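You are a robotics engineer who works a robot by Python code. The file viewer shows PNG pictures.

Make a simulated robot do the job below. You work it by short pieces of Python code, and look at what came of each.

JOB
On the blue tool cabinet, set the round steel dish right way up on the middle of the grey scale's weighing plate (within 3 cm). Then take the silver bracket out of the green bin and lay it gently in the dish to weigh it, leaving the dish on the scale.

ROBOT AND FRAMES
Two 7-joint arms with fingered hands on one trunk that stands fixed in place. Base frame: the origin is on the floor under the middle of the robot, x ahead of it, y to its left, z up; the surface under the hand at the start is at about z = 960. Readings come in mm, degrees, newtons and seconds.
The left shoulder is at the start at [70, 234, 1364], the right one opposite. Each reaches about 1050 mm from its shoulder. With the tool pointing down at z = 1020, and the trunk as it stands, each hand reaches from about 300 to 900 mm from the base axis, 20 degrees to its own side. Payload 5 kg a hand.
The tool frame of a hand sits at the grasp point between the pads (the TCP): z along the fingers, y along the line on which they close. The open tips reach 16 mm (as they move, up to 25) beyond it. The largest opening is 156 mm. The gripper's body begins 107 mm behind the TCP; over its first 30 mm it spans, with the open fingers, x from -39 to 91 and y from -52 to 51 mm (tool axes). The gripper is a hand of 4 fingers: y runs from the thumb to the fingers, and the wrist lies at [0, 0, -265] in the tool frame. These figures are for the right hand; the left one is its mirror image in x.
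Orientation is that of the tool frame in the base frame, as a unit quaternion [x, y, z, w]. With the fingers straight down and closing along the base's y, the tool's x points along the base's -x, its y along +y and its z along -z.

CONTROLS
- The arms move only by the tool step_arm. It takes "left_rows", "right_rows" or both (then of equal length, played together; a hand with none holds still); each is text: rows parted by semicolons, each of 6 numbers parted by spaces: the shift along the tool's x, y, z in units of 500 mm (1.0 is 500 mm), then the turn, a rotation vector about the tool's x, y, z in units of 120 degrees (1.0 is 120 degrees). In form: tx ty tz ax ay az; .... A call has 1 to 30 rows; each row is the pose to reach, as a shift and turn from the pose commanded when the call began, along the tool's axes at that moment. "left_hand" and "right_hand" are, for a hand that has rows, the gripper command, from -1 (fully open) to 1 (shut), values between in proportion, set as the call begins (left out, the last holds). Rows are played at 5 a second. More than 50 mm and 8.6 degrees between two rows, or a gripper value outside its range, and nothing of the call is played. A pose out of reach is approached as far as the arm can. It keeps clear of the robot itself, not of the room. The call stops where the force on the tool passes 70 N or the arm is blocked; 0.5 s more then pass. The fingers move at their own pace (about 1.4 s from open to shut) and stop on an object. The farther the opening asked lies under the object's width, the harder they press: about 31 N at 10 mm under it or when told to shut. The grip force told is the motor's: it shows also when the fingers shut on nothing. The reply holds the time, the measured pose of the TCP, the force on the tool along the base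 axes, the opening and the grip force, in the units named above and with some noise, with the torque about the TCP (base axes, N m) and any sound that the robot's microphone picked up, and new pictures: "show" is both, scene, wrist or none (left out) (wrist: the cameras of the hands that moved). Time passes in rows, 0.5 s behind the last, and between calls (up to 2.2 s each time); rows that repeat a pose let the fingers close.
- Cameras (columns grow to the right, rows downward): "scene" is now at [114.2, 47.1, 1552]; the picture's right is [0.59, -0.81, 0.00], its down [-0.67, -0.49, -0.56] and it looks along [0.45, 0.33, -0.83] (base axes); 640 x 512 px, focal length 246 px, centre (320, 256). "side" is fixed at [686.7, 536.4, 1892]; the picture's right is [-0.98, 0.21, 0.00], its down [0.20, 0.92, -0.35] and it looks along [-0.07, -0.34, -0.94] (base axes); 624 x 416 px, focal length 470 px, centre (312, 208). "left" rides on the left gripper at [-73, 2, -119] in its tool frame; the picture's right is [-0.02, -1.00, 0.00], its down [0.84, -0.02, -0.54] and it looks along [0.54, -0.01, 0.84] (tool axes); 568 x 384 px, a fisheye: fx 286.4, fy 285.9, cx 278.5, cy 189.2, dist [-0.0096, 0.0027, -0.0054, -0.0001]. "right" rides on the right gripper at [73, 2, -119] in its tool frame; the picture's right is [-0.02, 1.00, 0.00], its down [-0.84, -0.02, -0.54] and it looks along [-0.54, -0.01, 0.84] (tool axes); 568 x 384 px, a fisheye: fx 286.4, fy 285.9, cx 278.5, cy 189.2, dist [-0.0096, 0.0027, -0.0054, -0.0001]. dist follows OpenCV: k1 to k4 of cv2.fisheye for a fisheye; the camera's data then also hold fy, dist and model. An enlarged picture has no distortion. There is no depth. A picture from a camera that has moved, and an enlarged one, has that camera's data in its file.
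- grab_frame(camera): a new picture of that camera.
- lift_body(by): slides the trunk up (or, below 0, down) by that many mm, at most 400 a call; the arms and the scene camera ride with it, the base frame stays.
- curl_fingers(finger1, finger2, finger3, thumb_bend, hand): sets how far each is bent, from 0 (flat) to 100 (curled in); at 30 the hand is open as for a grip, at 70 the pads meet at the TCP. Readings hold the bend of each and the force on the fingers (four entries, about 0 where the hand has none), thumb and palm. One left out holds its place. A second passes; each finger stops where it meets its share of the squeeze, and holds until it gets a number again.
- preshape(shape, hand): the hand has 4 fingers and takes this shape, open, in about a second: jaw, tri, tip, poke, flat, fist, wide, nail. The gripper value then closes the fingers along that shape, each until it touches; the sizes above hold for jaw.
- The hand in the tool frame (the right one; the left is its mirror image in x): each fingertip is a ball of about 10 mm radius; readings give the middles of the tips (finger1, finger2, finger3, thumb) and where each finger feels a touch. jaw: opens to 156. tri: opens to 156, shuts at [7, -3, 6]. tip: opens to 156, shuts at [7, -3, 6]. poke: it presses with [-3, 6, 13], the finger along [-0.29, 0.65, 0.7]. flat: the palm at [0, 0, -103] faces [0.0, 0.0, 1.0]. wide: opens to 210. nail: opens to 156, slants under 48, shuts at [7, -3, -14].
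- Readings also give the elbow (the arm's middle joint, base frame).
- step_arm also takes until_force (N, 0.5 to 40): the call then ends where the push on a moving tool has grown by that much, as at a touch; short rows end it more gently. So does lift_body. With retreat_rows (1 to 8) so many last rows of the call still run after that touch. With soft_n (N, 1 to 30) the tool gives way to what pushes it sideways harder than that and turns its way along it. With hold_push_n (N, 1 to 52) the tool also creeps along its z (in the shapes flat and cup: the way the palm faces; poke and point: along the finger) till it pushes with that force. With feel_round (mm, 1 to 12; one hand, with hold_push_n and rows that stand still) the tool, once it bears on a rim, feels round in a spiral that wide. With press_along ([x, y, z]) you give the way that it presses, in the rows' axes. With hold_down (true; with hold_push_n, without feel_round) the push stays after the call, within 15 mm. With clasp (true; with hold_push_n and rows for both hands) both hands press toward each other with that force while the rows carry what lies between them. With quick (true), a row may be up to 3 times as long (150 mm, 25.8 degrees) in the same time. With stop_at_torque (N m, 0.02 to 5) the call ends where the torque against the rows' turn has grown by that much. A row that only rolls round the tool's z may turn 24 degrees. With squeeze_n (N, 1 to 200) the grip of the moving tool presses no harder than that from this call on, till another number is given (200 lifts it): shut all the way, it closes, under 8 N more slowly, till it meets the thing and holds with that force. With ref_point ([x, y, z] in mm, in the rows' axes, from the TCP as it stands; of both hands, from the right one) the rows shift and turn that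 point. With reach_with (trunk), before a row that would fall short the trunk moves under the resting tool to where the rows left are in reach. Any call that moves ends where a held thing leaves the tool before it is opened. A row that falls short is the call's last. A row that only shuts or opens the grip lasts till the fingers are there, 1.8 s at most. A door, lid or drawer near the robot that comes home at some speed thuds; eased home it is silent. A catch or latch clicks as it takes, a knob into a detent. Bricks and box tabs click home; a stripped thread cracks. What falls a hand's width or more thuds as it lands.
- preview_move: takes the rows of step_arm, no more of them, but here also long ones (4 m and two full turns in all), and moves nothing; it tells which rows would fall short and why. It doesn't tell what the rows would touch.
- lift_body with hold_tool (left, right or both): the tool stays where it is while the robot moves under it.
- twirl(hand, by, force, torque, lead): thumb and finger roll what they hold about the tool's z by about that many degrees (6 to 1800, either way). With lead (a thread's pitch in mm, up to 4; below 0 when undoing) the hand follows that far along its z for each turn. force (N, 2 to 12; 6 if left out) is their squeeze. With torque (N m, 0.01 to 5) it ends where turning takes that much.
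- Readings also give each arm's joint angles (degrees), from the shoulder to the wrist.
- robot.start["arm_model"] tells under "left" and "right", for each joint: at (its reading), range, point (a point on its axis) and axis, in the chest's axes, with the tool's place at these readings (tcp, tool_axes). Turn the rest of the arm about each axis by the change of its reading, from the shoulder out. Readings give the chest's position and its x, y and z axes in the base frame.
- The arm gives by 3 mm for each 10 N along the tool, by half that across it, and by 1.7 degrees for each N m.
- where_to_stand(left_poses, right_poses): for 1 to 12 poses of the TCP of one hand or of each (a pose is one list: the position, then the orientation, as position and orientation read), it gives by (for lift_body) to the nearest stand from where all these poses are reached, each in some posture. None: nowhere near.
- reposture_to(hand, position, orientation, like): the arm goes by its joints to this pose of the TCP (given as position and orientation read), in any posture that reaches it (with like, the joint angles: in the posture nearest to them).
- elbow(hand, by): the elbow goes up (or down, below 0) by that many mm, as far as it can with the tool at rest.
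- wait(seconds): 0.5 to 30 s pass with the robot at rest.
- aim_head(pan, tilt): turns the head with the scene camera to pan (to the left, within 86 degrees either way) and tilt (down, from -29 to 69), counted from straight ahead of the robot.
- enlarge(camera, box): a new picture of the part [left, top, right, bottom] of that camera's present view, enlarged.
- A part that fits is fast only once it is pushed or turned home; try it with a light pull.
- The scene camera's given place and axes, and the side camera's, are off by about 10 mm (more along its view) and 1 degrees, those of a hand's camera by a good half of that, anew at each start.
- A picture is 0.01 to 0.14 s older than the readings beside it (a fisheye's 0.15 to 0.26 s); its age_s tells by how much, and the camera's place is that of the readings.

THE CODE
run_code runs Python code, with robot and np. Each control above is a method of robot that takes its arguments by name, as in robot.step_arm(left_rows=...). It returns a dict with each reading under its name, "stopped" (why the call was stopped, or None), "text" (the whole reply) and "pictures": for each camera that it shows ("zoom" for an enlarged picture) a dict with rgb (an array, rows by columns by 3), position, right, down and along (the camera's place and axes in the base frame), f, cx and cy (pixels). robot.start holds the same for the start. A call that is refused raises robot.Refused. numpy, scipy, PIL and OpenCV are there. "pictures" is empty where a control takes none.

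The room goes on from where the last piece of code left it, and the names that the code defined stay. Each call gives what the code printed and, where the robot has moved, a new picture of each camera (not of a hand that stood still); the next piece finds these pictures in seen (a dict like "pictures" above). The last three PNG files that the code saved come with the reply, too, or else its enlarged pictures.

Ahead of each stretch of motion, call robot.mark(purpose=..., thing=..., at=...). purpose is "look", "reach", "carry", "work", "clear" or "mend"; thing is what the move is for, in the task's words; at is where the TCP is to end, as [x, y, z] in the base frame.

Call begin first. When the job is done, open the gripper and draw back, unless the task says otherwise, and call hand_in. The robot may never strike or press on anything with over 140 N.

Request:
begin()

```text
The code runs in /workdir/runs/start0.
clock: 0.0
left_position: [517.3, 479.8, 1277.5]
left_orientation: [0.0, 1.0, 0.001, 0.0]
left_contact_force: [-0.1, 0.4, -0.5]
left_ft_torque: [0.01, 0.01, 0.03]
left_finger_gap: 156.0
left_grip_force: 0.1
left_shape: jaw
left_bend: [30.0, 30.0, 30.0, 30.0]
left_finger forces: [0.1, 0.0, 0.1, 0.1, 0.0, 0.1]
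left_fingertips: [[-22.2, 88.3, 5.8], [22.3, 87.3, 6.3], [22.3, -88.1, 6.2], [-22.5, -88.1, 5.7]]
left_joint angles: [-1.2, 109.7, 9.0, 93.5, -69.8, 96.0, -83.6]
left_elbow: [103.2, 564.0, 1485.0]
right_position: [534.3, 3.1, 1253.0]
right_orientation: [0.001, 1.0, -0.001, 0.0]
right_contact_force: [-0.4, -0.2, 0.9]
right_ft_torque: [-0.02, 0.0, 0.02]
right_finger_gap: 156.0
right_grip_force: 0.1
right_shape: jaw
right_bend: [30.0, 30.0, 30.0, 30.0]
right_finger forces: [0.1, 0.0, 0.0, 0.1, 0.0, 0.0]
right_fingertips: [[22.5, 86.6, 6.2], [-21.8, 87.1, 6.0], [-22.6, -86.9, 5.7], [22.1, -86.7, 6.3]]
right_joint angles: [82.6, 26.7, -62.1, 112.0, 93.0, -115.2, -5.7]
right_elbow: [395.4, -367.7, 1337.9]
trunk travel left (down, up): [-750.0, 190.0]
chest position: [0.2, -0.3, 1365.3]
chest axes: [[1.0, 0.0, -0.0002], [0.0, 1.0, -0.0002], [0.0002, 0.0002, 1.0]]
head pan, tilt: [36.2, 56.1]
at 0 s; pictures: scene, right, left, side
```

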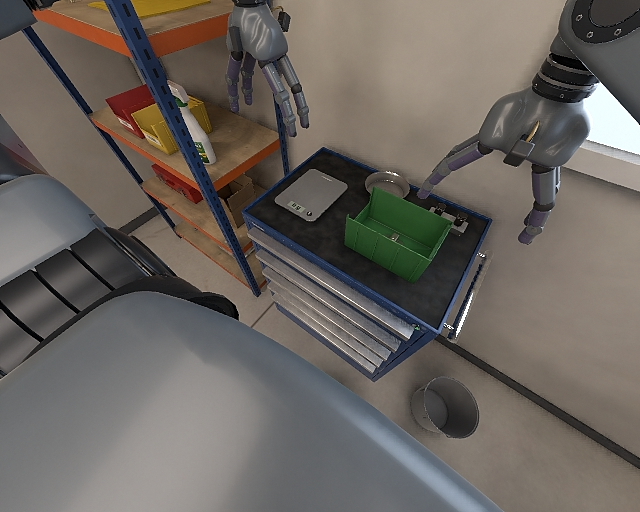

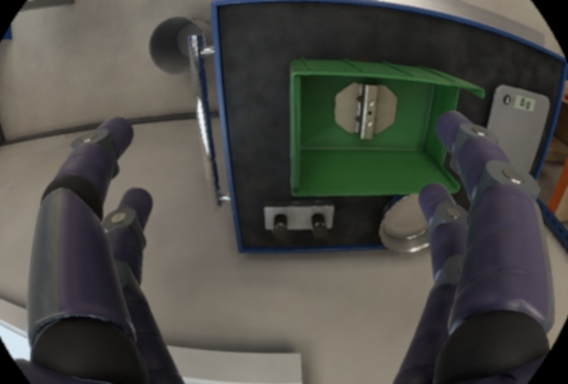

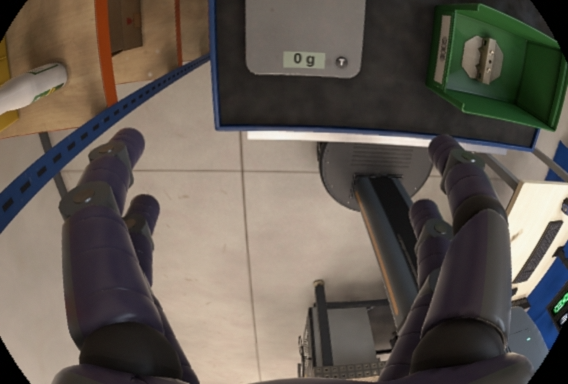

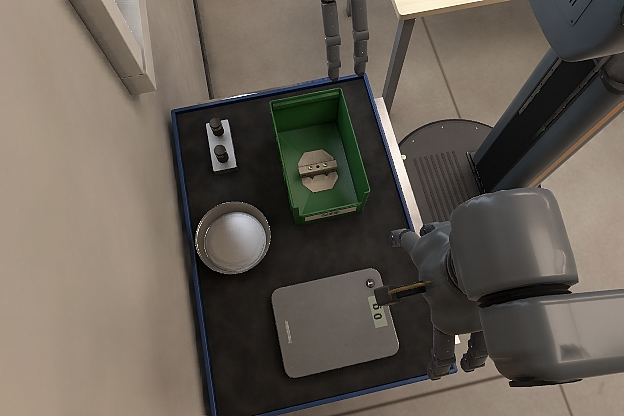

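```python
import numpy as np, cv2
from PIL import Image
print(robot.start.keys())
for k,v in robot.start['pictures'].items():
    print(k,{a:b for a,b in v.items() if a!='rgb'})
z1=robot.enlarge(camera='side',box=[180,185,290,290])['pictures']['zoom']
z2=robot.enlarge(camera='side',box=[260,80,380,230])['pictures']['zoom']
z3=robot.enlarge(camera='right',box=[320,60,420,160])['pictures']['zoom']
for z in (z1,z2,z3): print({a:b for a,b in z.items() if a!='rgb'}, z['rgb'].shape)
```

```text
dict_keys(['stopped', 'text', 'clock', 'left_position', 'left_orientation', 'left_contact_force', 'left_ft_torque', 'left_finger_gap', 'left_grip_force', 'left_shape', 'left_bend', 'left_finger forces', 'left_fingertips', 'left_joint angles', 'left_elbow', 'right_position', 'right_orientation', 'right_contact_force', 'right_ft_torque', 'right_finger_gap', 'right_grip_force', 'right_shape', 'right_bend', 'right_finger forces', 'right_fingertips', 'right_joint angles', 'right_elbow', 'trunk travel left (down, up)', 'chest position', 'chest axes', 'head pan, tilt', 'pictures', 'arm_model'])
scene {'position': array([ 114.2,   47.1, 1552. ]), 'right': array([ 5.908e-01, -8.068e-01,  1.000e-04]), 'down': array([-0.6701, -0.4907, -0.5569]), 'along': array([ 0.4493,  0.3289, -0.8306]), 'f': 246.1, 'cx': 320.0, 'cy': 256.0, 'age_s': 0.031}
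right {'position': array([ 462.3,    7. , 1373.8]), 'right': array([2.240e-02, 9.997e-01, 4.000e-04]), 'down': array([ 0.8391, -0.0191,  0.5435]), 'along': array([ 0.5435, -0.0119, -0.8393]), 'f': 286.4, 'cx': 278.5, 'cy': 189.2, 'fy': 285.9, 'dist': array([-0.0096,  0.0027, -0.0054, -0.0001]), 'model': 'fisheye', 'age_s': 0.241}
left {'position': array([ 591. ,  482. , 1397.4]), 'right': array([ 2.210e-02, -9.997e-01,  6.000e-04]), 'down': array([-0.8376, -0.0181,  0.5459]), 'along': array([-0.5457, -0.0126, -0.8379]), 'f': 286.4, 'cx': 278.5, 'cy': 189.2, 'fy': 285.9, 'dist': array([-0.0096,  0.0027, -0.0054, -0.0001]), 'model': 'fisheye', 'age_s': 0.183}
side {'position': array([ 686.7,  536.4, 1892. ]), 'right': array([-0.9774,  0.2116,  0.    ]), 'down': array([ 0.1986,  0.9172, -0.3455]), 'along': array([-0.0731, -0.3377, -0.9384]), 'f': 469.7, 'cx': 312.0, 'cy': 208.0, 'age_s': 0.098}
{'position': array([ 686.7,  536.4, 1892. ]), 'right': array([-0.9774,  0.2116,  0.    ]), 'down': array([ 0.1986,  0.9172, -0.3455]), 'along': array([-0.0731, -0.3377, -0.9384]), 'f': 1860.8, 'cx': 617.1, 'cy': 91.1, 'age_s': 0.098} (416, 624, 3)
{'position': array([ 686.7,  536.4, 1892. ]), 'right': array([-0.9774,  0.2116,  0.    ]), 'down': array([ 0.1986,  0.9172, -0.3455]), 'along': array([-0.0731, -0.3377, -0.9384]), 'f': 1302.5, 'cx': 289.8, 'cy': 355.0, 'age_s': 0.098} (416, 624, 3)
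{'position': array([ 462.3,    7. , 1373.8]), 'right': array([2.240e-02, 9.997e-01, 4.000e-04]), 'down': array([ 0.8391, -0.0191,  0.5435]), 'along': array([ 0.5435, -0.0119, -0.8393]), 'f': 1288.5, 'cx': -189.2, 'cy': 696.5, 'age_s': 0.241} (568, 568, 3)
at 0 s; pictures: 002_zoom.png, 003_zoom.png, 004_zoom.png
```

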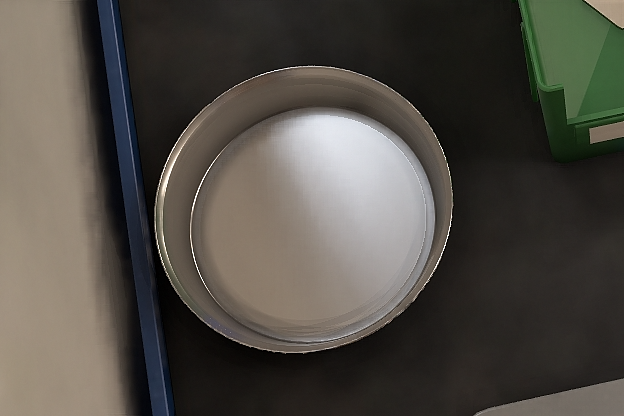

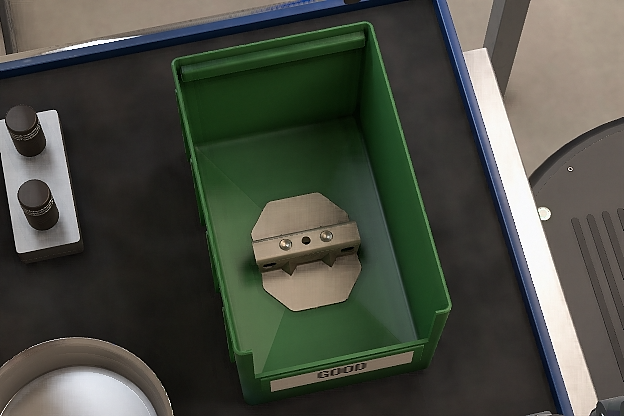

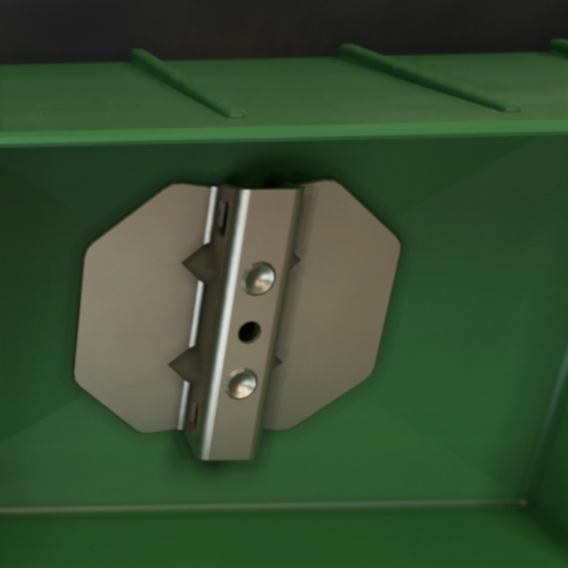

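```python
z4=robot.enlarge(camera='scene',box=[350,155,425,215])['pictures']['zoom']
z5=robot.enlarge(camera='left',box=[440,15,530,105])['pictures']['zoom']
z6=robot.enlarge(camera='side',box=[285,135,350,205])['pictures']['zoom']
for z in (z4,z5,z6): print({a:b for a,b in z.items() if a!='rgb'}, z['rgb'].shape)
print(robot.start['arm_model'])
```

```text
{'position': array([ 114.2,   47.1, 1552. ]), 'right': array([ 5.908e-01, -8.068e-01,  1.000e-04]), 'down': array([-0.6701, -0.4907, -0.5569]), 'along': array([ 0.4493,  0.3289, -0.8306]), 'f': 2099.8, 'cx': -256.0, 'cy': 861.9, 'age_s': 0.031} (512, 640, 3)
{'position': array([ 591. ,  482. , 1397.4]), 'right': array([ 2.210e-02, -9.997e-01,  6.000e-04]), 'down': array([-0.8376, -0.0181,  0.5459]), 'along': array([-0.5457, -0.0126, -0.8379]), 'f': 627.7, 'cx': -413.2, 'cy': 732.0, 'age_s': 0.183} (568, 568, 3)
{'position': array([ 686.7,  536.4, 1892. ]), 'right': array([-0.9774,  0.2116,  0.    ]), 'down': array([ 0.1986,  0.9172, -0.3455]), 'along': array([-0.0731, -0.3377, -0.9384]), 'f': 2791.2, 'cx': 279.3, 'cy': 433.8, 'age_s': 0.098} (416, 624, 3)
{'left': {'at': [-1.22, 109.66, 8.96, 93.54, -69.8, 96.01, -83.63], 'range': [[-66.0, 170.0], [-23.0, 147.0], [-147.0, 147.0], [2.0, 144.0], [-164.0, 164.0], [-115.0, 115.0], [-172.0, 172.0]], 'point': [[69.8, 156.7, 0.1], [69.8, 233.3, 0.1], [70.5, 332.6, 35.6], [104.8, 562.5, 122.5], [240.7, 578.3, 148.0], [517.2, 479.2, 178.1], [517.2, 479.2, 123.1]], 'axis': [[0.0, -1.0, -0.0002], [0.9998, 0.0, -0.0211], [-0.0071, -0.9416, -0.3366], [0.1361, 0.3325, -0.9332], [-0.9883, 0.1104, -0.1048], [0.111, 0.9938, 0.0003], [-0.0002, -0.0003, 1.0]], 'slides': [False, False, False, False, False, False, False], 'tcp': [517.2, 479.3, -86.5], 'tool_axes': [[-1.0, 0.0, -0.0002], [0.0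, 1.0, 0.0003], [0.0002, 0.0003, -1.0]]}, 'right': {'at': [82.58, 26.74, -62.14, 112.01, 93.01, -115.17, -5.74], 'range': [[-66.0, 170.0], [-23.0, 147.0], [-147.0, 147.0], [2.0, 144.0], [-164.0, 164.0], [-115.0, 115.0], [-172.0, 172.0]], 'point': [[69.8, -157.2, 0.1], [69.8, -233.8, 0.0], [163.2, -281.3, -12.1], [395.9, -366.0, -26.9], [440.6, -248.2, 32.2], [533.9, 3.8, 154.5], [533.9, 3.8, 99.5]], 'axis': [[0.0, -1.0, -0.0002], [-0.1289, 0.0002, -0.9917], [0.8856, -0.4499, -0.1152], [-0.0945, -0.4175, 0.9037], [0.0898, 0.9005, 0.4254], [0.9951, -0.0993, 0.0001], [0.0001, 0.0001, -1.0]], 'slides': [False, False, False, False, False, False, False], 'tcp': [534.0, 3.9, -110.2], 'tool_axes': [[-1.0, -0.0007, -0.0001], [-0.0007, 1.0, 0.0001], [0.0001, 0.0001, -1.0]]}}
at 0 s; pictures: 005_zoom.png, 006_zoom.png, 007_zoom.png
```

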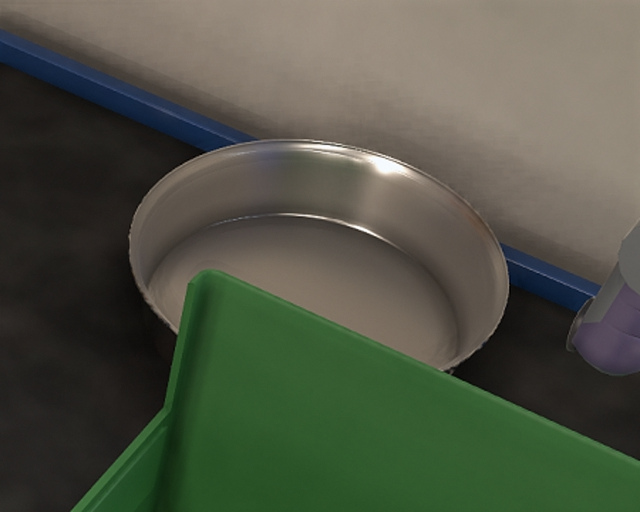

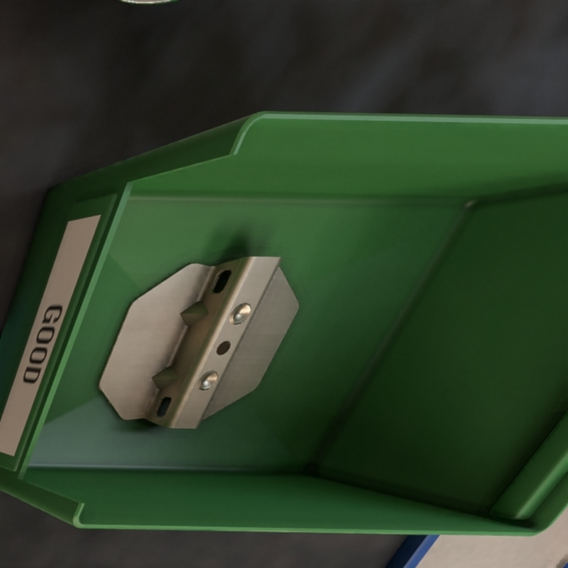

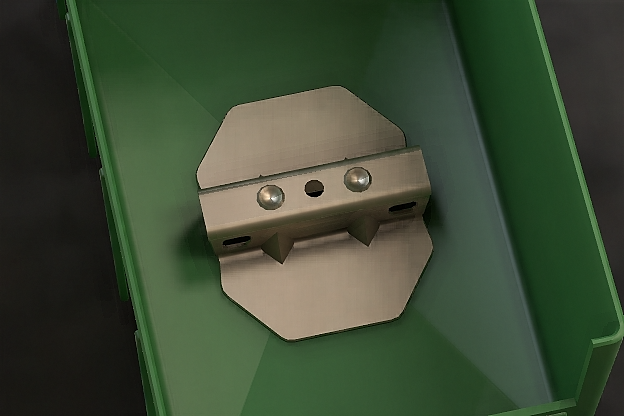

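```python
z7=robot.enlarge(camera='scene',box=[265,155,365,235])['pictures']['zoom']
z8=robot.enlarge(camera='side',box=[255,255,415,390])['pictures']['zoom']
z9=robot.enlarge(camera='right',box=[365,170,460,265])['pictures']['zoom']
for z in (z7,z8,z9): print({a:b for a,b in z.items() if a!='rgb'}, z['rgb'].shape)
```

```text
{'position': array([ 114.2,   47.1, 1552. ]), 'right': array([ 5.908e-01, -8.068e-01,  1.000e-04]), 'down': array([-0.6701, -0.4907, -0.5569]), 'along': array([ 0.4493,  0.3289, -0.8306]), 'f': 1574.9, 'cx': 352.0, 'cy': 646.4, 'age_s': 0.031} (512, 640, 3)
{'position': array([ 686.7,  536.4, 1892. ]), 'right': array([-0.9774,  0.2116,  0.    ]), 'down': array([ 0.1986,  0.9172, -0.3455]), 'along': array([-0.0731, -0.3377, -0.9384]), 'f': 1447.3, 'cx': 241.1, 'cy': -144.8, 'age_s': 0.098} (416, 624, 3)
{'position': array([ 462.3,    7. , 1373.8]), 'right': array([2.240e-02, 9.997e-01, 4.000e-04]), 'down': array([ 0.8391, -0.0191,  0.5435]), 'along': array([ 0.5435, -0.0119, -0.8393]), 'f': 1264.8, 'cx': -395.5, 'cy': 132.0, 'age_s': 0.241} (568, 568, 3)
at 0 s; pictures: 008_zoom.png, 009_zoom.png, 010_zoom.png
```

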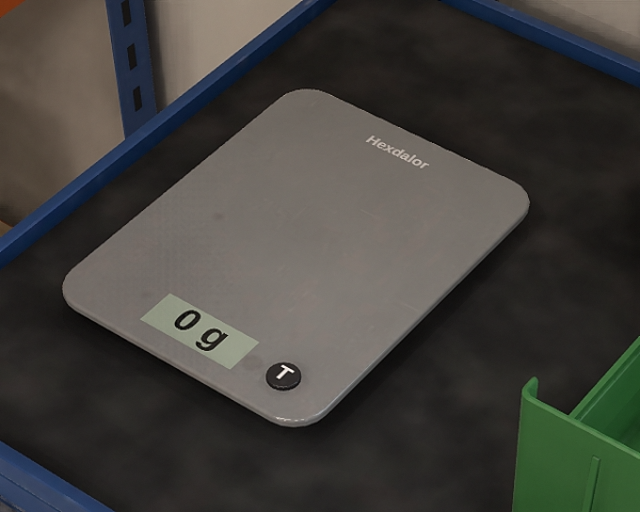

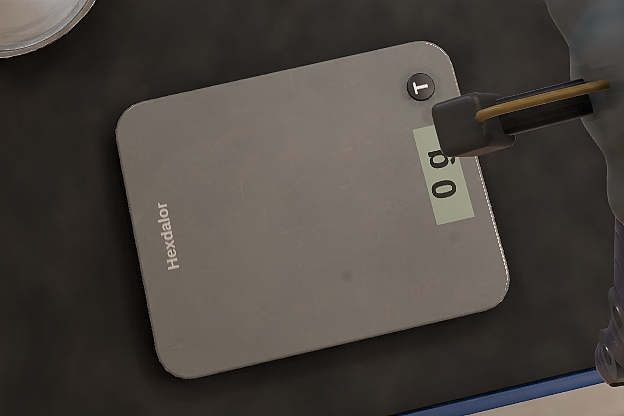

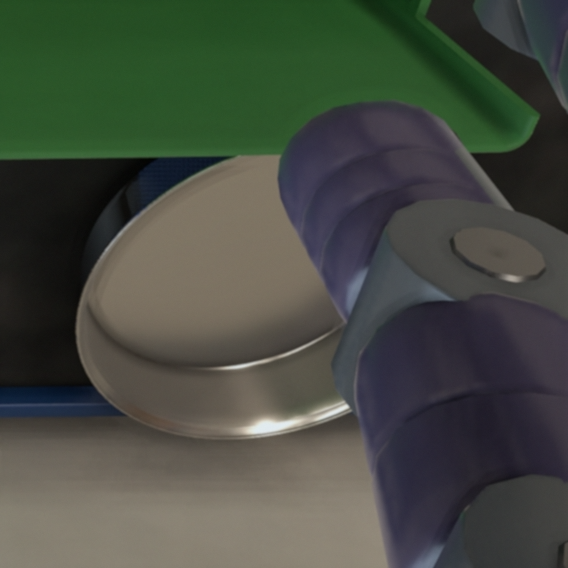

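```python
from scipy.spatial.transform import Rotation as Rot
from scipy.optimize import least_squares
S=robot.start['pictures']
def ray(c,u,v):
    if c.get('model')=='fisheye':
        K=np.array([[c['f'],0,c['cx']],[0,c['fy'],c['cy']],[0,0,1.]])
        x,y=cv2.fisheye.undistortPoints(np.array([[[u,v]]],float),K,np.array(c['dist'],float))[0,0]
    else: x,y=(u-c['cx'])/c['f'],(v-c['cy'])/c['f']
    d=x*np.array(c['right'])+y*np.array(c['down'])+np.array(c['along'])
    return np.array(c['position'],float),d/np.linalg.norm(d)
def proj(c,P):
    P=np.atleast_2d(P)-c['position']
    q=np.stack([P@c['right'],P@c['down'],P@c['along']],1)
    if c.get('model')=='fisheye':
        r=np.hypot(q[:,0],q[:,1]); th=np.arctan2(r,q[:,2]); k=c['dist']
        td=th*(1+k[0]*th**2+k[1]*th**4+k[2]*th**6+k[3]*th**8)
        return np.stack([c['cx']+c['f']*td*q[:,0]/r,c['cy']+c['fy']*td*q[:,1]/r],1)
    return np.stack([c['cx']+c['f']*q[:,0]/q[:,2],c['cy']+c['f']*q[:,1]/q[:,2]],1)
def onz(c,u,v,z):
    o,d=ray(c,u,v); return o+d*(z-o[2])/d[2]
def tri(obs):
    A=np.zeros((3,3));b=np.zeros(3);R=[]
    for c,u,v in obs:
        o,d=ray(c,u,v);M=np.eye(3)-np.outer(d,d);A+=M;b+=M@o;R.append((o,M))
    p=np.linalg.solve(A,b)
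    return p.round(1),[round(float(np.linalg.norm(M@(p-o))),1) for o,M in R]
print('hole',tri([(z3,249,331),(z5,223,348),(z6,314,188)]))
print('rivA',tri([(z3,242,383),(z5,240,314),(z6,270,197)]))
print('rivB',tri([(z3,259,278),(z5,208,380),(z6,358,180)]))
print('T',tri([(z7,283,376),(z8,420,87),(S['left'],342,62)]))
print('plate c1',tri([(z3,75,378),(z5,299,305),(z6,233,105)]))
print('plate c2',tri([(z3,87,247),(z6,339,85)]))
print('plate c3',tri([(z3,400,243),(z5,99,385),(z6,399,317)]))
print('plate c4',tri([(z3,375,372),(z5,133,300),(z6,289,340)]))
za=robot.enlarge(camera='right',box=[270,40,500,210])['pictures']['zoom']
zb=robot.enlarge(camera='left',box=[200,0,400,145])['pictures']['zoom']
zc=robot.enlarge(camera='scene',box=[335,170,475,290])['pictures']['zoom']
```

```text
hole (array([584.7, 131.4, 996.4]), [4.2, 3.5, 4.7])
rivA (array([600.4, 131.7, 996.8]), [4.2, 3.3, 4.8])
rivB (array([569.2, 131.6, 997. ]), [4.1, 3.7, 4.5])
T (array([537.2, 390. , 981.5]), [7.2, 4.6, 3.9])
plate c1 (array([604.8,  84.8, 977.8]), [4.7, 4.1, 5.2])
plate c2 (array([562.7,  84.4, 984.1]), [4.0, 4.0])
plate c3 (array([564.5, 178.2, 978.9]), [3.7, 3.7, 4.3])
plate c4 (array([604.6, 179.1, 979.1]), [4.5, 4.4, 4.6])
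at 0 s; pictures: 011_zoom.png, 012_zoom.png, 013_zoom.png
```

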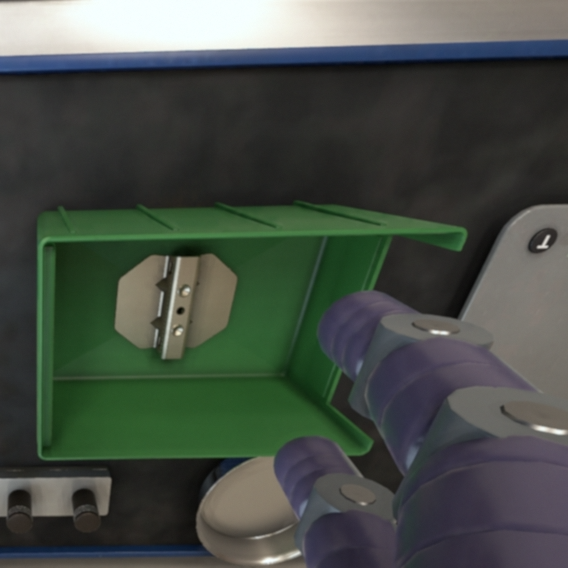

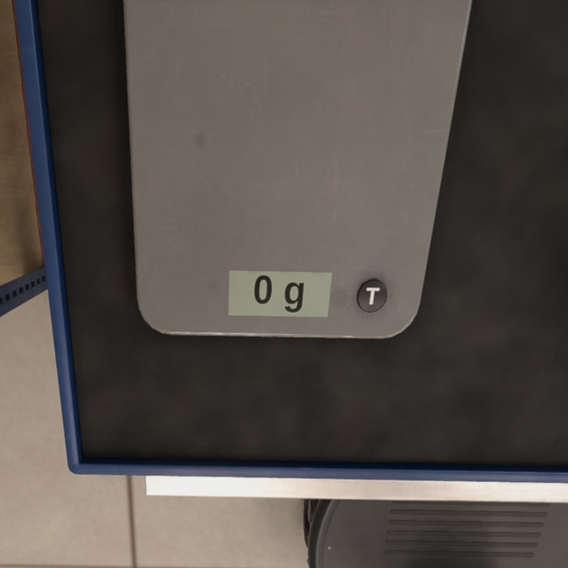

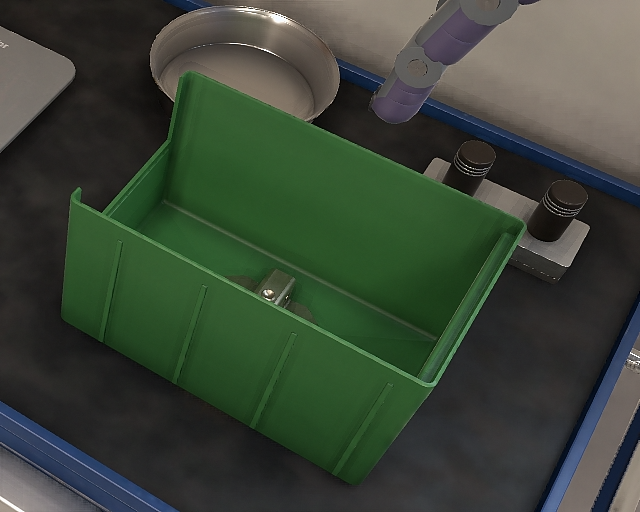

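```python
def tips(st,h):
    R=Rot.from_quat(st[h+'_orientation']).as_matrix()
    return np.array(st[h+'_fingertips'])@R.T+np.array(st[h+'_position'])
for h in ('left','right'):
    T=tips(robot.start,h)
    print(h,T.round(1)); print(proj(S['scene'],T).round(1)); print(proj(S['side'],T).round(1)); print(proj(S[h],T).round(1))
def mark(z,P,name,sc=1):
    im=np.ascontiguousarray(z['rgb']).copy()
    if sc!=1: im=cv2.resize(im,None,fx=sc,fy=sc,interpolation=cv2.INTER_CUBIC)
    for u,v in proj(z,P):
        if abs(u)<5000 and abs(v)<5000: cv2.circle(im,(int(round(u*sc)),int(round(v*sc))),2,(255,0,0),-1)
    Image.fromarray(im).save(name)
TT=np.vstack([tips(robot.start,'left'),tips(robot.start,'right')])
zd=robot.enlarge(camera='scene',box=[405,150,565,260])['pictures']['zoom']
ze=robot.enlarge(camera='scene',box=[215,70,335,160])['pictures']['zoom']
zf=robot.enlarge(camera='side',box=[300,30,400,100])['pictures']['zoom']
mark(zd,TT,'a.png');mark(ze,TT,'b.png');mark(zf,TT,'c.png')
```

```text
left [[ 539.5  568.1 1271.9]
 [ 495.   567.1 1271.4]
 [ 495.   391.7 1271.1]
 [ 539.8  391.7 1271.6]]
[[250.1  96.9]
 [236.7 104.5]
 [294.8 128.7]
 [307.8 119.5]]
[[433.5 380.8]
 [467.4 371.9]
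 [426.1 239.8]
 [394.7 246.4]]
[[113.6 138.4]
 [133.6 205.9]
 [422.5 210.6]
 [444.2 144.4]]
right [[ 512.    89.7 1246.6]
 [ 556.3   90.1 1246.8]
 [ 556.7  -83.9 1247.5]
 [ 512.   -83.6 1246.9]]
[[430.6 191.3]
 [439.5 178.2]
 [541.  218.3]
 [535.3 235.4]]
[[358.6  72.8]
 [332.3  77.8]
 [309.6  -4.1]
 [334.4  -7.9]]
[[437.3 134.3]
 [420.7 203. ]
 [132.8 209.4]
 [112.5 141.9]]
at 0 s; pictures: a.png, b.png, c.png
```

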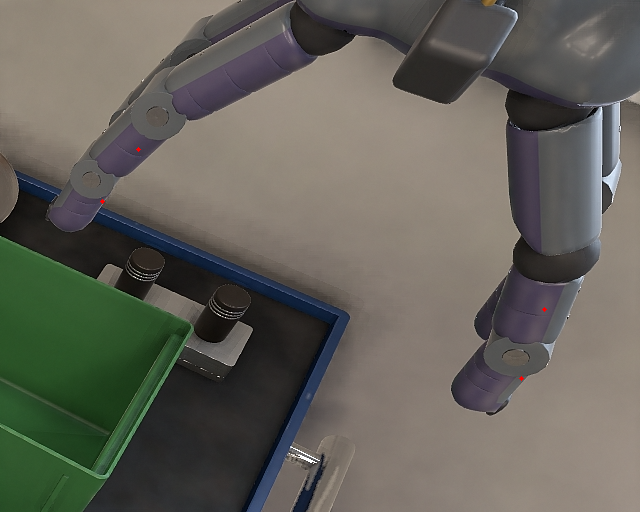

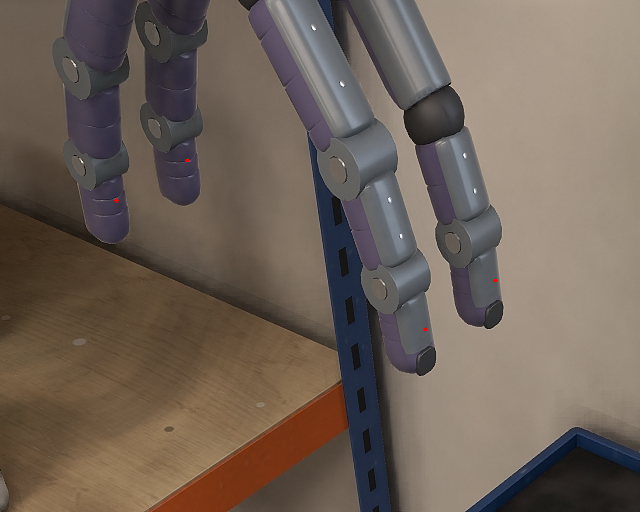

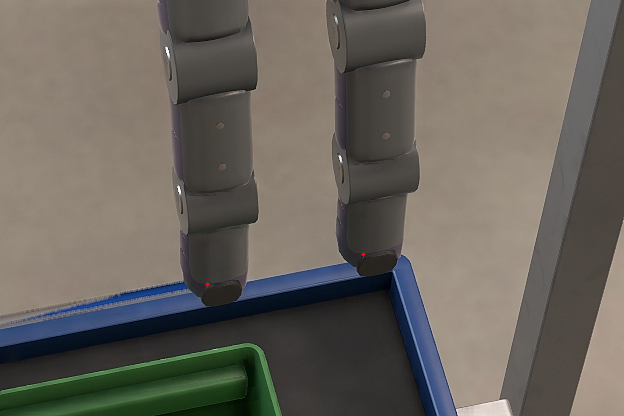

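```python
def sheet(z,P,sc=2):
    im=cv2.resize(np.ascontiguousarray(z['rgb']),None,fx=sc,fy=sc,interpolation=cv2.INTER_CUBIC)
    if P is not None:
      for u,v in proj(z,P):
        if abs(u)<5000 and abs(v)<5000: cv2.circle(im,(int(round(u*sc)),int(round(v*sc))),2,(255,0,0),-1)
    return im
Image.fromarray(sheet(S['right'],tips(robot.start,'right'))).save('a.png')
Image.fromarray(sheet(S['left'],tips(robot.start,'left'))).save('b.png')
Image.fromarray(sheet(S['side'],TT)).save('c.png')
```

```text
at 0 s; pictures: a.png, b.png, c.png
```

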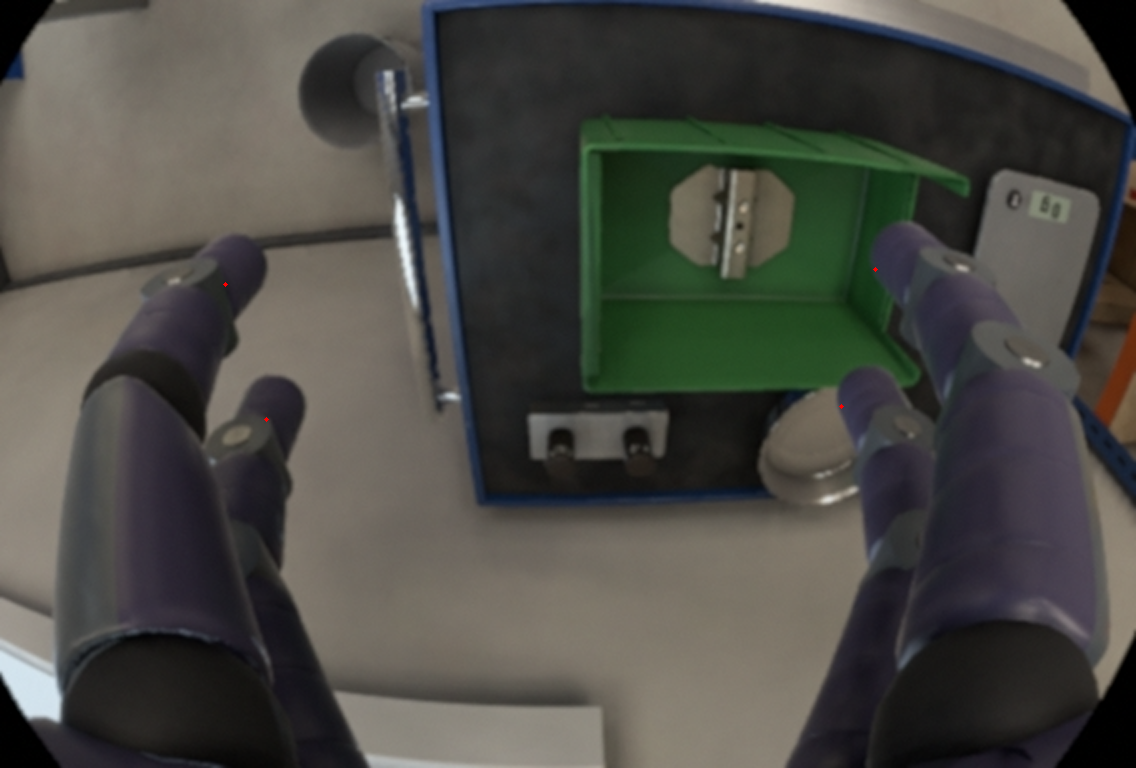

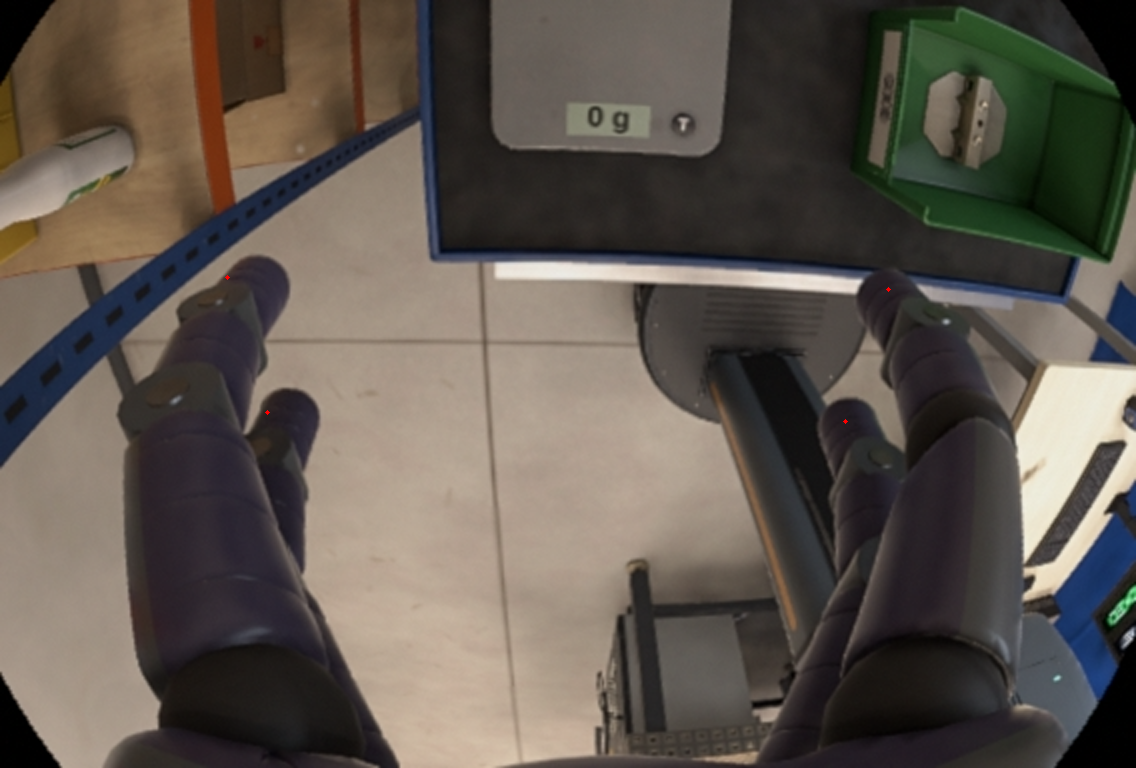

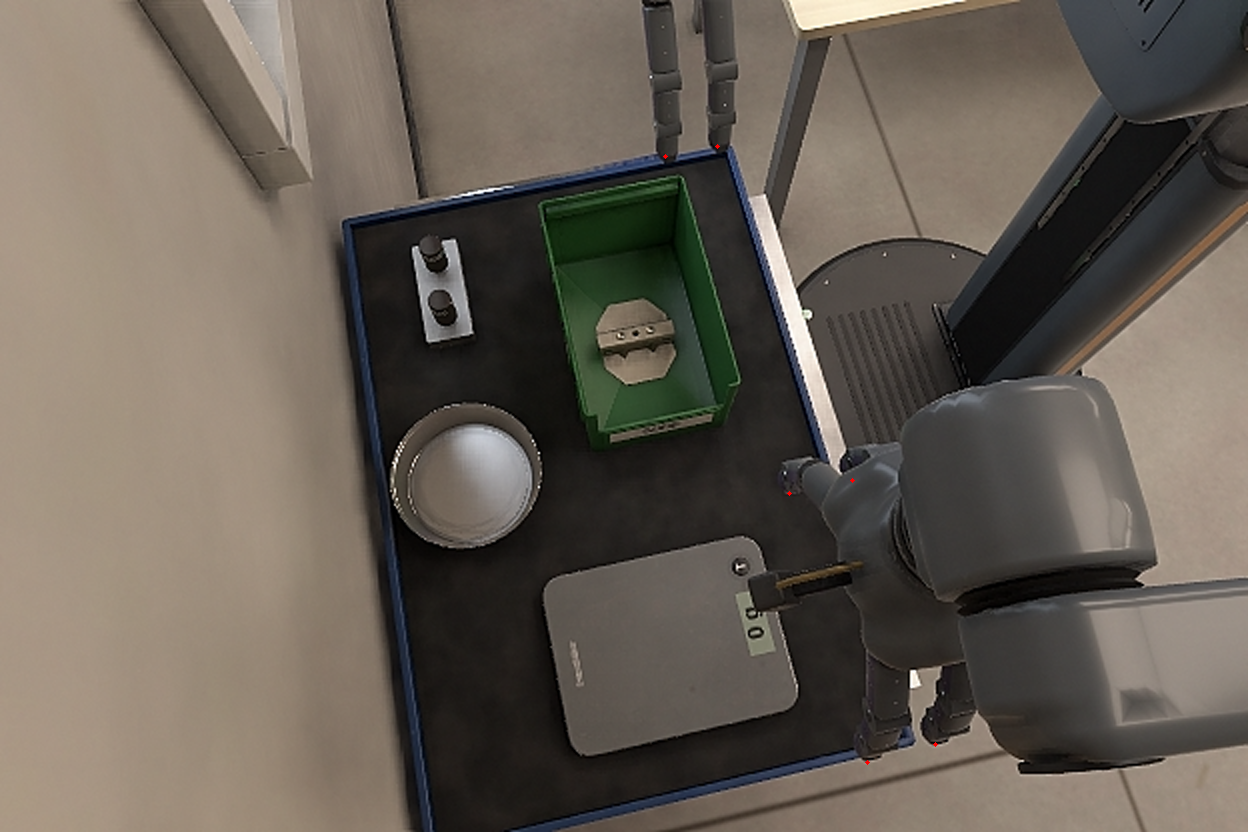

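```python
TL=tips(robot.start,'left');TR=tips(robot.start,'right')
camof={}
for n,zs in dict(side=[z1,z2,z6,z8,zf,S['side']],scene=[z4,z7,zc,zd,ze,S['scene']],right=[z3,z9,za,S['right']],left=[z5,zb,S['left']]).items():
    for z in zs: camof[id(z)]=n
R_,L_,Sd,Sc=S['right'],S['left'],S['side'],S['scene']
gcp=[(ze,179,185,TL[0]),(ze,107,221,TL[1]),(ze,410,350,TL[2]),(ze,477,305,TL[3]),(zd,73,208,TR[0]),(zd,478,386,TR[3]),(zd,498,315,TR[2]),
(zf,372,240,TR[0]),(zf,215,272,TR[1]),(Sd,396.5,239,TL[3]),(Sd,437,371,TL[0]),(Sd,470.5,362,TL[1]),
(R_,452.5,127.5,TR[0]),(R_,434,197.5,TR[1]),(R_,138.5,201.5,TR[2]),(R_,118,132.5,TR[3]),
(L_,129.5,143,TL[0]),(L_,145.5,208.5,TL[1]),(L_,424,213.5,TL[2]),(L_,444,149.5,TL[3])]
pts=dict(
hole=[(z3,249,331),(z5,223,348),(z6,314,188)],
rivA=[(z3,242,383),(z5,240,314),(z6,270,197)],
rivB=[(z3,259,278),(z5,208,380),(z6,358,180),(zc,268,295)],
T=[(z7,283,376),(z8,420,87),(zb,372,295),(za,542,240)],
c1=[(z3,75,378),(z5,299,305),(z6,233,105)],
c2=[(z3,87,247),(z6,339,85)],
c3=[(z3,400,243),(z5,99,385),(z6,399,317)],
c4=[(z3,375,372),(z5,133,300),(z6,289,340)],
d1=[(zb,229,270),(z7,171,292),(z8,437,225)],
d2=[(zb,332,272),(z7,258,342),(z8,413,129)],
d3=[(zb,228,316),(z7,140,318),(z8,474,217)],
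binNB=[(za,42,240),(zc,433,386),(z2,371,24),(z5,540,532)],
binFB=[(za,42,455),(zc,524,226),(z2,174,62)],
binNF=[(za,465,231),(zc,78,189),(z2,438,311),(z5,80,503)],
binFF=[(z2,250,353),(z5,236,154)],
binFF2=[(z2,238,354),(z5,259,114),(zc,188,73)],
cabNL=[(zb,72,470),(Sc,243,213),(Sd,456,372)],
cabFR=[(R_,239.5,251),(zd,347,314),(Sd,172,110.5)],
cabNR=[(R_,213.5,3),(zf,405,260),(L_,533,149.5)],
peg1=[(za,20,519),(zc,567,194),(z2,21,118)],
peg2=[(za,87,519),(zc,477,153),(z2,34,192)],
flNB=[(z5,311,470),(z2,357,117)],
flFB=[(z5,469,204),(za,54,378),(zc,437,339)],
flFF=[(za,287,375),(zc,165,202)],
)
names=list(pts);cams=['side','scene','right','left']
def adj(c,p):
    Rm=Rot.from_rotvec(np.radians(p[3:6])).as_matrix()
    d=dict(c);d['position']=np.array(c['position'])+p[:3]
    for k in('right','down','along'): d[k]=Rm@np.array(c[k])
    return d
def res(x):
    cp={n:x[6*i:6*i+6] for i,n in enumerate(cams)};r=[]
    for n in cams:
        s=1 if n in('side','scene') else .6
        r+=list(cp[n][:3]/(8*s))+list(cp[n][3:]/(0.8*s))
    def e(c,u,v,P,sig):
        n=camof[id(c)]; return list((proj(adj(c,cp[n]),P)[0]-[u,v])/(c['f']/S[n]['f'])/sig)
    for c,u,v,P in gcp: r+=e(c,u,v,P,1.5)
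    for i,n in enumerate(names):
        for c,u,v in pts[n]: r+=e(c,u,v,x[24+3*i:27+3*i],0.6)
    return np.array(r)
x0=np.concatenate([np.zeros(24)]+[tri(pts[n])[0] for n in names])
sol=least_squares(res,x0,loss='soft_l1')
CP={n:sol.x[6*i:6*i+6] for i,n in enumerate(cams)}
for n in cams: print(n,CP[n].round(2))
A=lambda c: adj(c,CP[camof[id(c)]])
for i,n in enumerate(names): print(n,sol.x[24+3*i:27+3*i].round(1),tri([(A(c),u,v) for c,u,v in pts[n]])[1])
print(res(sol.x)[24:64].round(1))
```

```text
side [ 2.92  7.58  5.51  0.16 -0.33 -0.03]
scene [ -0.27 -10.58   8.86   0.31  -0.21  -0.03]
right [ 4.74 -5.65 -2.07 -0.46 -0.35 -0.03]
left [ 5.4   3.24  4.8   0.49 -0.02 -0.26]
hole [591.3 128.6 983.2] [0.4, 0.3, 0.1]
rivA [607.4 128.9 983.8] [0.4, 0.5, 0.2]
rivB [575.6 128.8 984.1] [7.5, 6.9, 4.3, 13.8]
T [545.4 394.5 977. ] [1.7, 0.5, 0.1, 1.4]
c1 [612.2  80.8 964.3] [0.2, 0.5, 0.6]
c2 [570.9  80.8 964. ] [0.1, 0.1]
c3 [570.8 176.4 964.2] [0.8, 0.4, 0.4]
c4 [612.5 177.2 965.2] [0.2, 1.0, 0.8]
d1 [557.1 480.2 980.8] [0.2, 0.1, 0.2]
d2 [556.8 420.2 979.9] [0.7, 0.9, 0.7]
d3 [532.7 480.3 981.1] [0.3, 0.3, 0.5]
binNB [ 518.2   12.8 1082.7] [0.7, 0.2, 0.7, 0.4]
binFB [ 664.8   13.5 1080.6] [0.8, 0.7, 0.3]
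binNF [ 525.8  246.3 1084.4] [5.7, 2.4, 2.2, 2.5]
binFF [ 654.   246.  1085.3] [1.5, 1.5]
binFF2 [ 664.4  245.2 1087. ] [1.0, 2.1, 1.5]
cabNL [427.7 588.2 964.6] [1.3, 1.8, 0.7]
cabFR [885.4 -90.6 963.2] [0.8, 0.7, 0.3]
cabNR [431.1 -87.9 969.1] [0.2, 2.8, 2.9]
peg1 [ 786.8   -4.9 1013.8] [1.0, 0.4, 1.2]
peg2 [ 786.4   60.8 1015.3] [0.9, 0.7, 0.8]
flNB [526.1  25.  971.4] [0.1, 0.1]
flFB [656.9  26.1 970.8] [1.4, 4.7, 4.6]
flFF [658.  239.5 967.3] [1.5, 1.5]
[-0.1  0.2  0.1  0.7 -0.2  0.3  0.  -0.1  0.2  0.7  0.1 -0.4  0.8  0.3
  0.4 -1.2  0.7 -1.4  0.2  0.6 -1.1  0.6 -1.1  0.7 -0.5 -0.3 -0.1 -0.3
  0.3  0.9  0.7 -0.1 -1.5  0.4  0.2  0.   0.1 -0.3  0.7  0.4]
at 0 s; pictures: none, as the robot has not moved
```

```python
pts['rivB']=pts['rivB'][:3]
sol=least_squares(res,sol.x,loss='soft_l1')
CP={n:sol.x[6*i:6*i+6] for i,n in enumerate(cams)}
for n in cams: print(n,CP[n].round(2))
for i,n in enumerate(names): print(n,sol.x[24+3*i:27+3*i].round(1))
def fitcirc(obs,x0):
    def r(x): return [np.linalg.norm(onz(A(c),u,v,x[2])[:2]-x[:2])-x[3] for c,u,v in obs]
    s=least_squares(r,x0);return s.x.round(1),s.fun.round(1)
rim=[(z1,312,66),(z1,453,205),(z1,297,353),(z1,155,218),(z1,200,112),(z1,410,102),(z1,410,305),(z1,195,314),
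(z4,129,245),(z4,295,139),(z4,509,283),(z4,430,176),(z4,180,167),(z4,480,350),(z4,160,318),(z9,76,330),(z9,230,439),(z9,120,410),(z9,150,205),(z9,330,422)]
print('rim',fitcirc(rim,[800,250,1000,70]))
bot=[(z1,191,228),(z1,315,108),(z1,435,225),(z1,230,143),(z4,285,214),(z4,385,241),(z4,215,223),(z9,210,368),(z9,300,348),(z9,130,350)]
print('bottom',fitcirc(bot,[800,250,965,60]))
for u,v in [(140,101),(410,42),(117,140),(158,360),(195,377),(490,309),(509,280),(452,60)]: print(onz(A(z8),u,v,980).round(1))
for u,v in [(285,95),(68,275),(72,305),(275,423),(325,415),(527,212),(520,185),(320,92)]: print(onz(A(z7),u,v,980).round(1))
print('ridge')
for c,u,v in [(z6,200,192),(z6,420,147),(z6,208,232),(z6,430,185),(z3,246,190),(z3,299,187),(z3,252,459),(z3,205,459),(z5,248,257),(z5,280,257),(z5,197,428),(z5,172,427)]: print(onz(A(c),u,v,983.5).round(1))
print('plate')
for c,u,v in [(z6,197,178),(z6,233,105),(z6,339,85),(z6,404,134),(z6,433,249),(z6,399,317),(z6,289,340),(z6,222,290)]: print(onz(A(c),u,v,964.5).round(1))
```

```text
side [ 2.85  7.47  5.63  0.17 -0.33 -0.03]
scene [ -0.29 -11.14   8.34   0.34  -0.26   0.  ]
right [ 4.74 -5.58 -2.04 -0.49 -0.34 -0.01]
left [ 5.45  3.14  4.79  0.53 -0.01 -0.26]
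hole [591.3 128.6 982.9]
rivA [607.3 128.9 983.5]
rivB [575.4 128.8 983.5]
T [545.3 394.6 976.7]
c1 [612.2  80.8 963.9]
c2 [570.9  80.8 963.6]
c3 [570.8 176.4 963.9]
c4 [612.4 177.2 964.9]
d1 [557.1 480.3 981.1]
d2 [556.8 420.4 980.2]
d3 [532.8 480.4 981.3]
binNB [ 518.2   12.8 1082.4]
binFB [ 664.8   13.5 1080.6]
binNF [ 525.9  246.4 1084.2]
binFF [ 654.   246.  1085.1]
binFF2 [ 664.4  245.1 1086.7]
cabNL [427.7 588.3 964.7]
cabFR [885.3 -90.5 963.3]
cabNR [431.  -88.2 968.5]
peg1 [ 786.8   -4.9 1013.9]
peg2 [ 786.4   60.8 1015.3]
flNB [526.   24.8 970.9]
flFB [656.9  26.1 970.4]
flFF [657.7 239.1 967.7]
rim (array([ 791.9,  249.6, 1000.6,   75.4]), array([-1.1,  0.2,  0.3, -1.3, -1.3, -0.2,  0.8, -0.3, -0.7,  0.4,  0.2,
       -0.2, -0.6,  1.2, -0.3,  1. ,  0.3,  0.8, -0.3,  1. ]))
bottom (array([792. , 250.8, 971.2,  63.3]), array([-0.7, -0.5,  0.2, -0.3,  0.2, -0. ,  0.2,  0.3, -0.7,  1.4]))
[721.4 365.7 980. ]
[544.2 365.3 980. ]
[740.2 386.8 980. ]
[740.2 520.7 980. ]
[720.5 534.7 980. ]
[538.2 534.7 980. ]
[522.4 520.9 980. ]
[520.9 382.4 980. ]
[724.  532.8 980. ]
[535.7 533.3 980. ]
[520.  516.4 980. ]
[517.2 379.8 980. ]
[536.  363.1 980. ]
[721.3 363.2 980. ]
[737.9 378.4 980. ]
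[738.3 517.9 980. ]
ridge
[631.8 121.6 983.5]
[550.4 121.2 983.5]
[632.2 137.6 983.5]
[550.4 136.7 983.5]
[550.9 120.8 983.5]
[550.3 135.8 983.5]
[633.2 136.  983.5]
[632.9 121.  983.5]
[632.  139.2 983.5]
[632.3 122.4 983.5]
[550.2 121.4 983.5]
[550.4 136.5 983.5]
plate
[630.6 107.1 964.5]
[611.4  80.7 964.5]
[571.2  81.1 964.5]
[552.1 105.9 964.5]
[552.3 153.4 964.5]
[570.5 176.8 964.5]
[611.2 177.1 964.5]
[630.7 152.8 964.5]
at 0 s; pictures: none, as the robot has not moved
```

```python
print('skirt side',[onz(A(Sd),u/2,v/2,0).round(0) for u,v in [(427,195),(395,0)]],[onz(A(Sd),u/2,v/2,80).round(0) for u,v in [(418,195),(386,0)]])
print('skirt right',[onz(A(R_),u/2,v/2,0).round(0) for u,v in [(420,222),(300,233),(50,272)]],[onz(A(R_),u/2,v/2,80).round(0) for u,v in [(420,236),(300,246),(50,285)]])
print('skirt scene',[onz(A(Sc),u,v,0).round(0) for u,v in [(440,342),(638,468)]])
print('sill',tri([(A(Sd),155,91.5),(A(R_),301.5,353.5)]),tri([(A(Sd),134,95),(A(R_),301.5,353.5)]))
Rd=np.diag([-1.,1,-1])
def q(R): return list(Rot.from_matrix(R).as_quat())
def tilt(deg): return Rot.from_euler('y',-deg,degrees=True).as_matrix()@Rd
print(tilt(10)[:,2])
cmd={h:(np.array(robot.start[h+'_position'],float),Rd.copy()) for h in('left','right')}
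def rows(h,poses):
    p0,R0=cmd[h];out=[]
    for p,R in poses:
        t=R0.T@(np.array(p,float)-p0)/500; a=np.degrees(Rot.from_matrix(R0.T@R).as_rotvec())/120
        out.append(' '.join('%.5f'%x for x in list(t)+list(a)))
    return '; '.join(out)
for tl in (0,10):
  print(robot.preview_move(left_rows=rows('left',[([780,260,1130],tilt(tl)),([792,250,985],tilt(tl)),([792,250,1050],tilt(tl)),([638,449,1050],tilt(tl)),([638,449,1005],tilt(tl)),([638,449,1150],Rd),([591,300,1150],Rd)]))['text'])
zg=robot.enlarge(camera='scene',box=[490,110,560,180])['pictures']['zoom']
zh=robot.enlarge(camera='scene',box=[215,0,315,80])['pictures']['zoom']
zi=robot.enlarge(camera='side',box=[90,40,190,120])['pictures']['zoom']
```

```text
skirt side [array([ 888., -772.,    0.]), array([  886., -1368.,     0.])] [array([ 900., -721.,   80.]), array([  899., -1292.,    80.])]
skirt right [array([ 887., -366.,    0.]), array([ 889., -708.,    0.]), array([  887., -1807.,     0.])] [array([ 898., -349.,   80.]), array([ 899., -674.,   80.]), array([  908., -1728.,    80.])]
skirt scene [array([ 888., -314.,    0.]), array([  876., -1304.,     0.])]
sill (array([ 861. ,   24.4, 1199. ]), [0.7, 0.7]) (array([ 897.9,   22.1, 1187.4]), [5.3, 5.3])
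[ 0.17364818  0.         -0.98480775]
left hand would fall short: row 1, 2, 3, 4 (row 1: joint 1, 2 at its end (1 is at the shoulder); short by 27.0 mm and 0.0 degrees; another posture of the arm reaches the last pose; with reach_with the robot looks for a place from which the rows are in reach)
left fingertips at the last pose, as now bent (base frame): [[613.0, 388.0, 1144.0], [569.0, 388.0, 1144.0], [569.0, 212.0, 1144.0], [613.0, 212.0, 1144.0]]
left hand would fall short: row 2, 3 (row 2: joint 1, 2 at its end (1 is at the shoulder); short by 93.0 mm and 0.0 degrees; another posture of the arm reaches the last pose; with reach_with the robot looks for a place from which the rows are in reach)
left fingertips at the last pose, as now bent (base frame): [[613.0, 388.0, 1144.0], [569.0, 388.0, 1144.0], [569.0, 212.0, 1144.0], [613.0, 212.0, 1144.0]]
at 0 s; pictures: scene, side, 019_zoom.png, 020_zoom.png, 021_zoom.png
```

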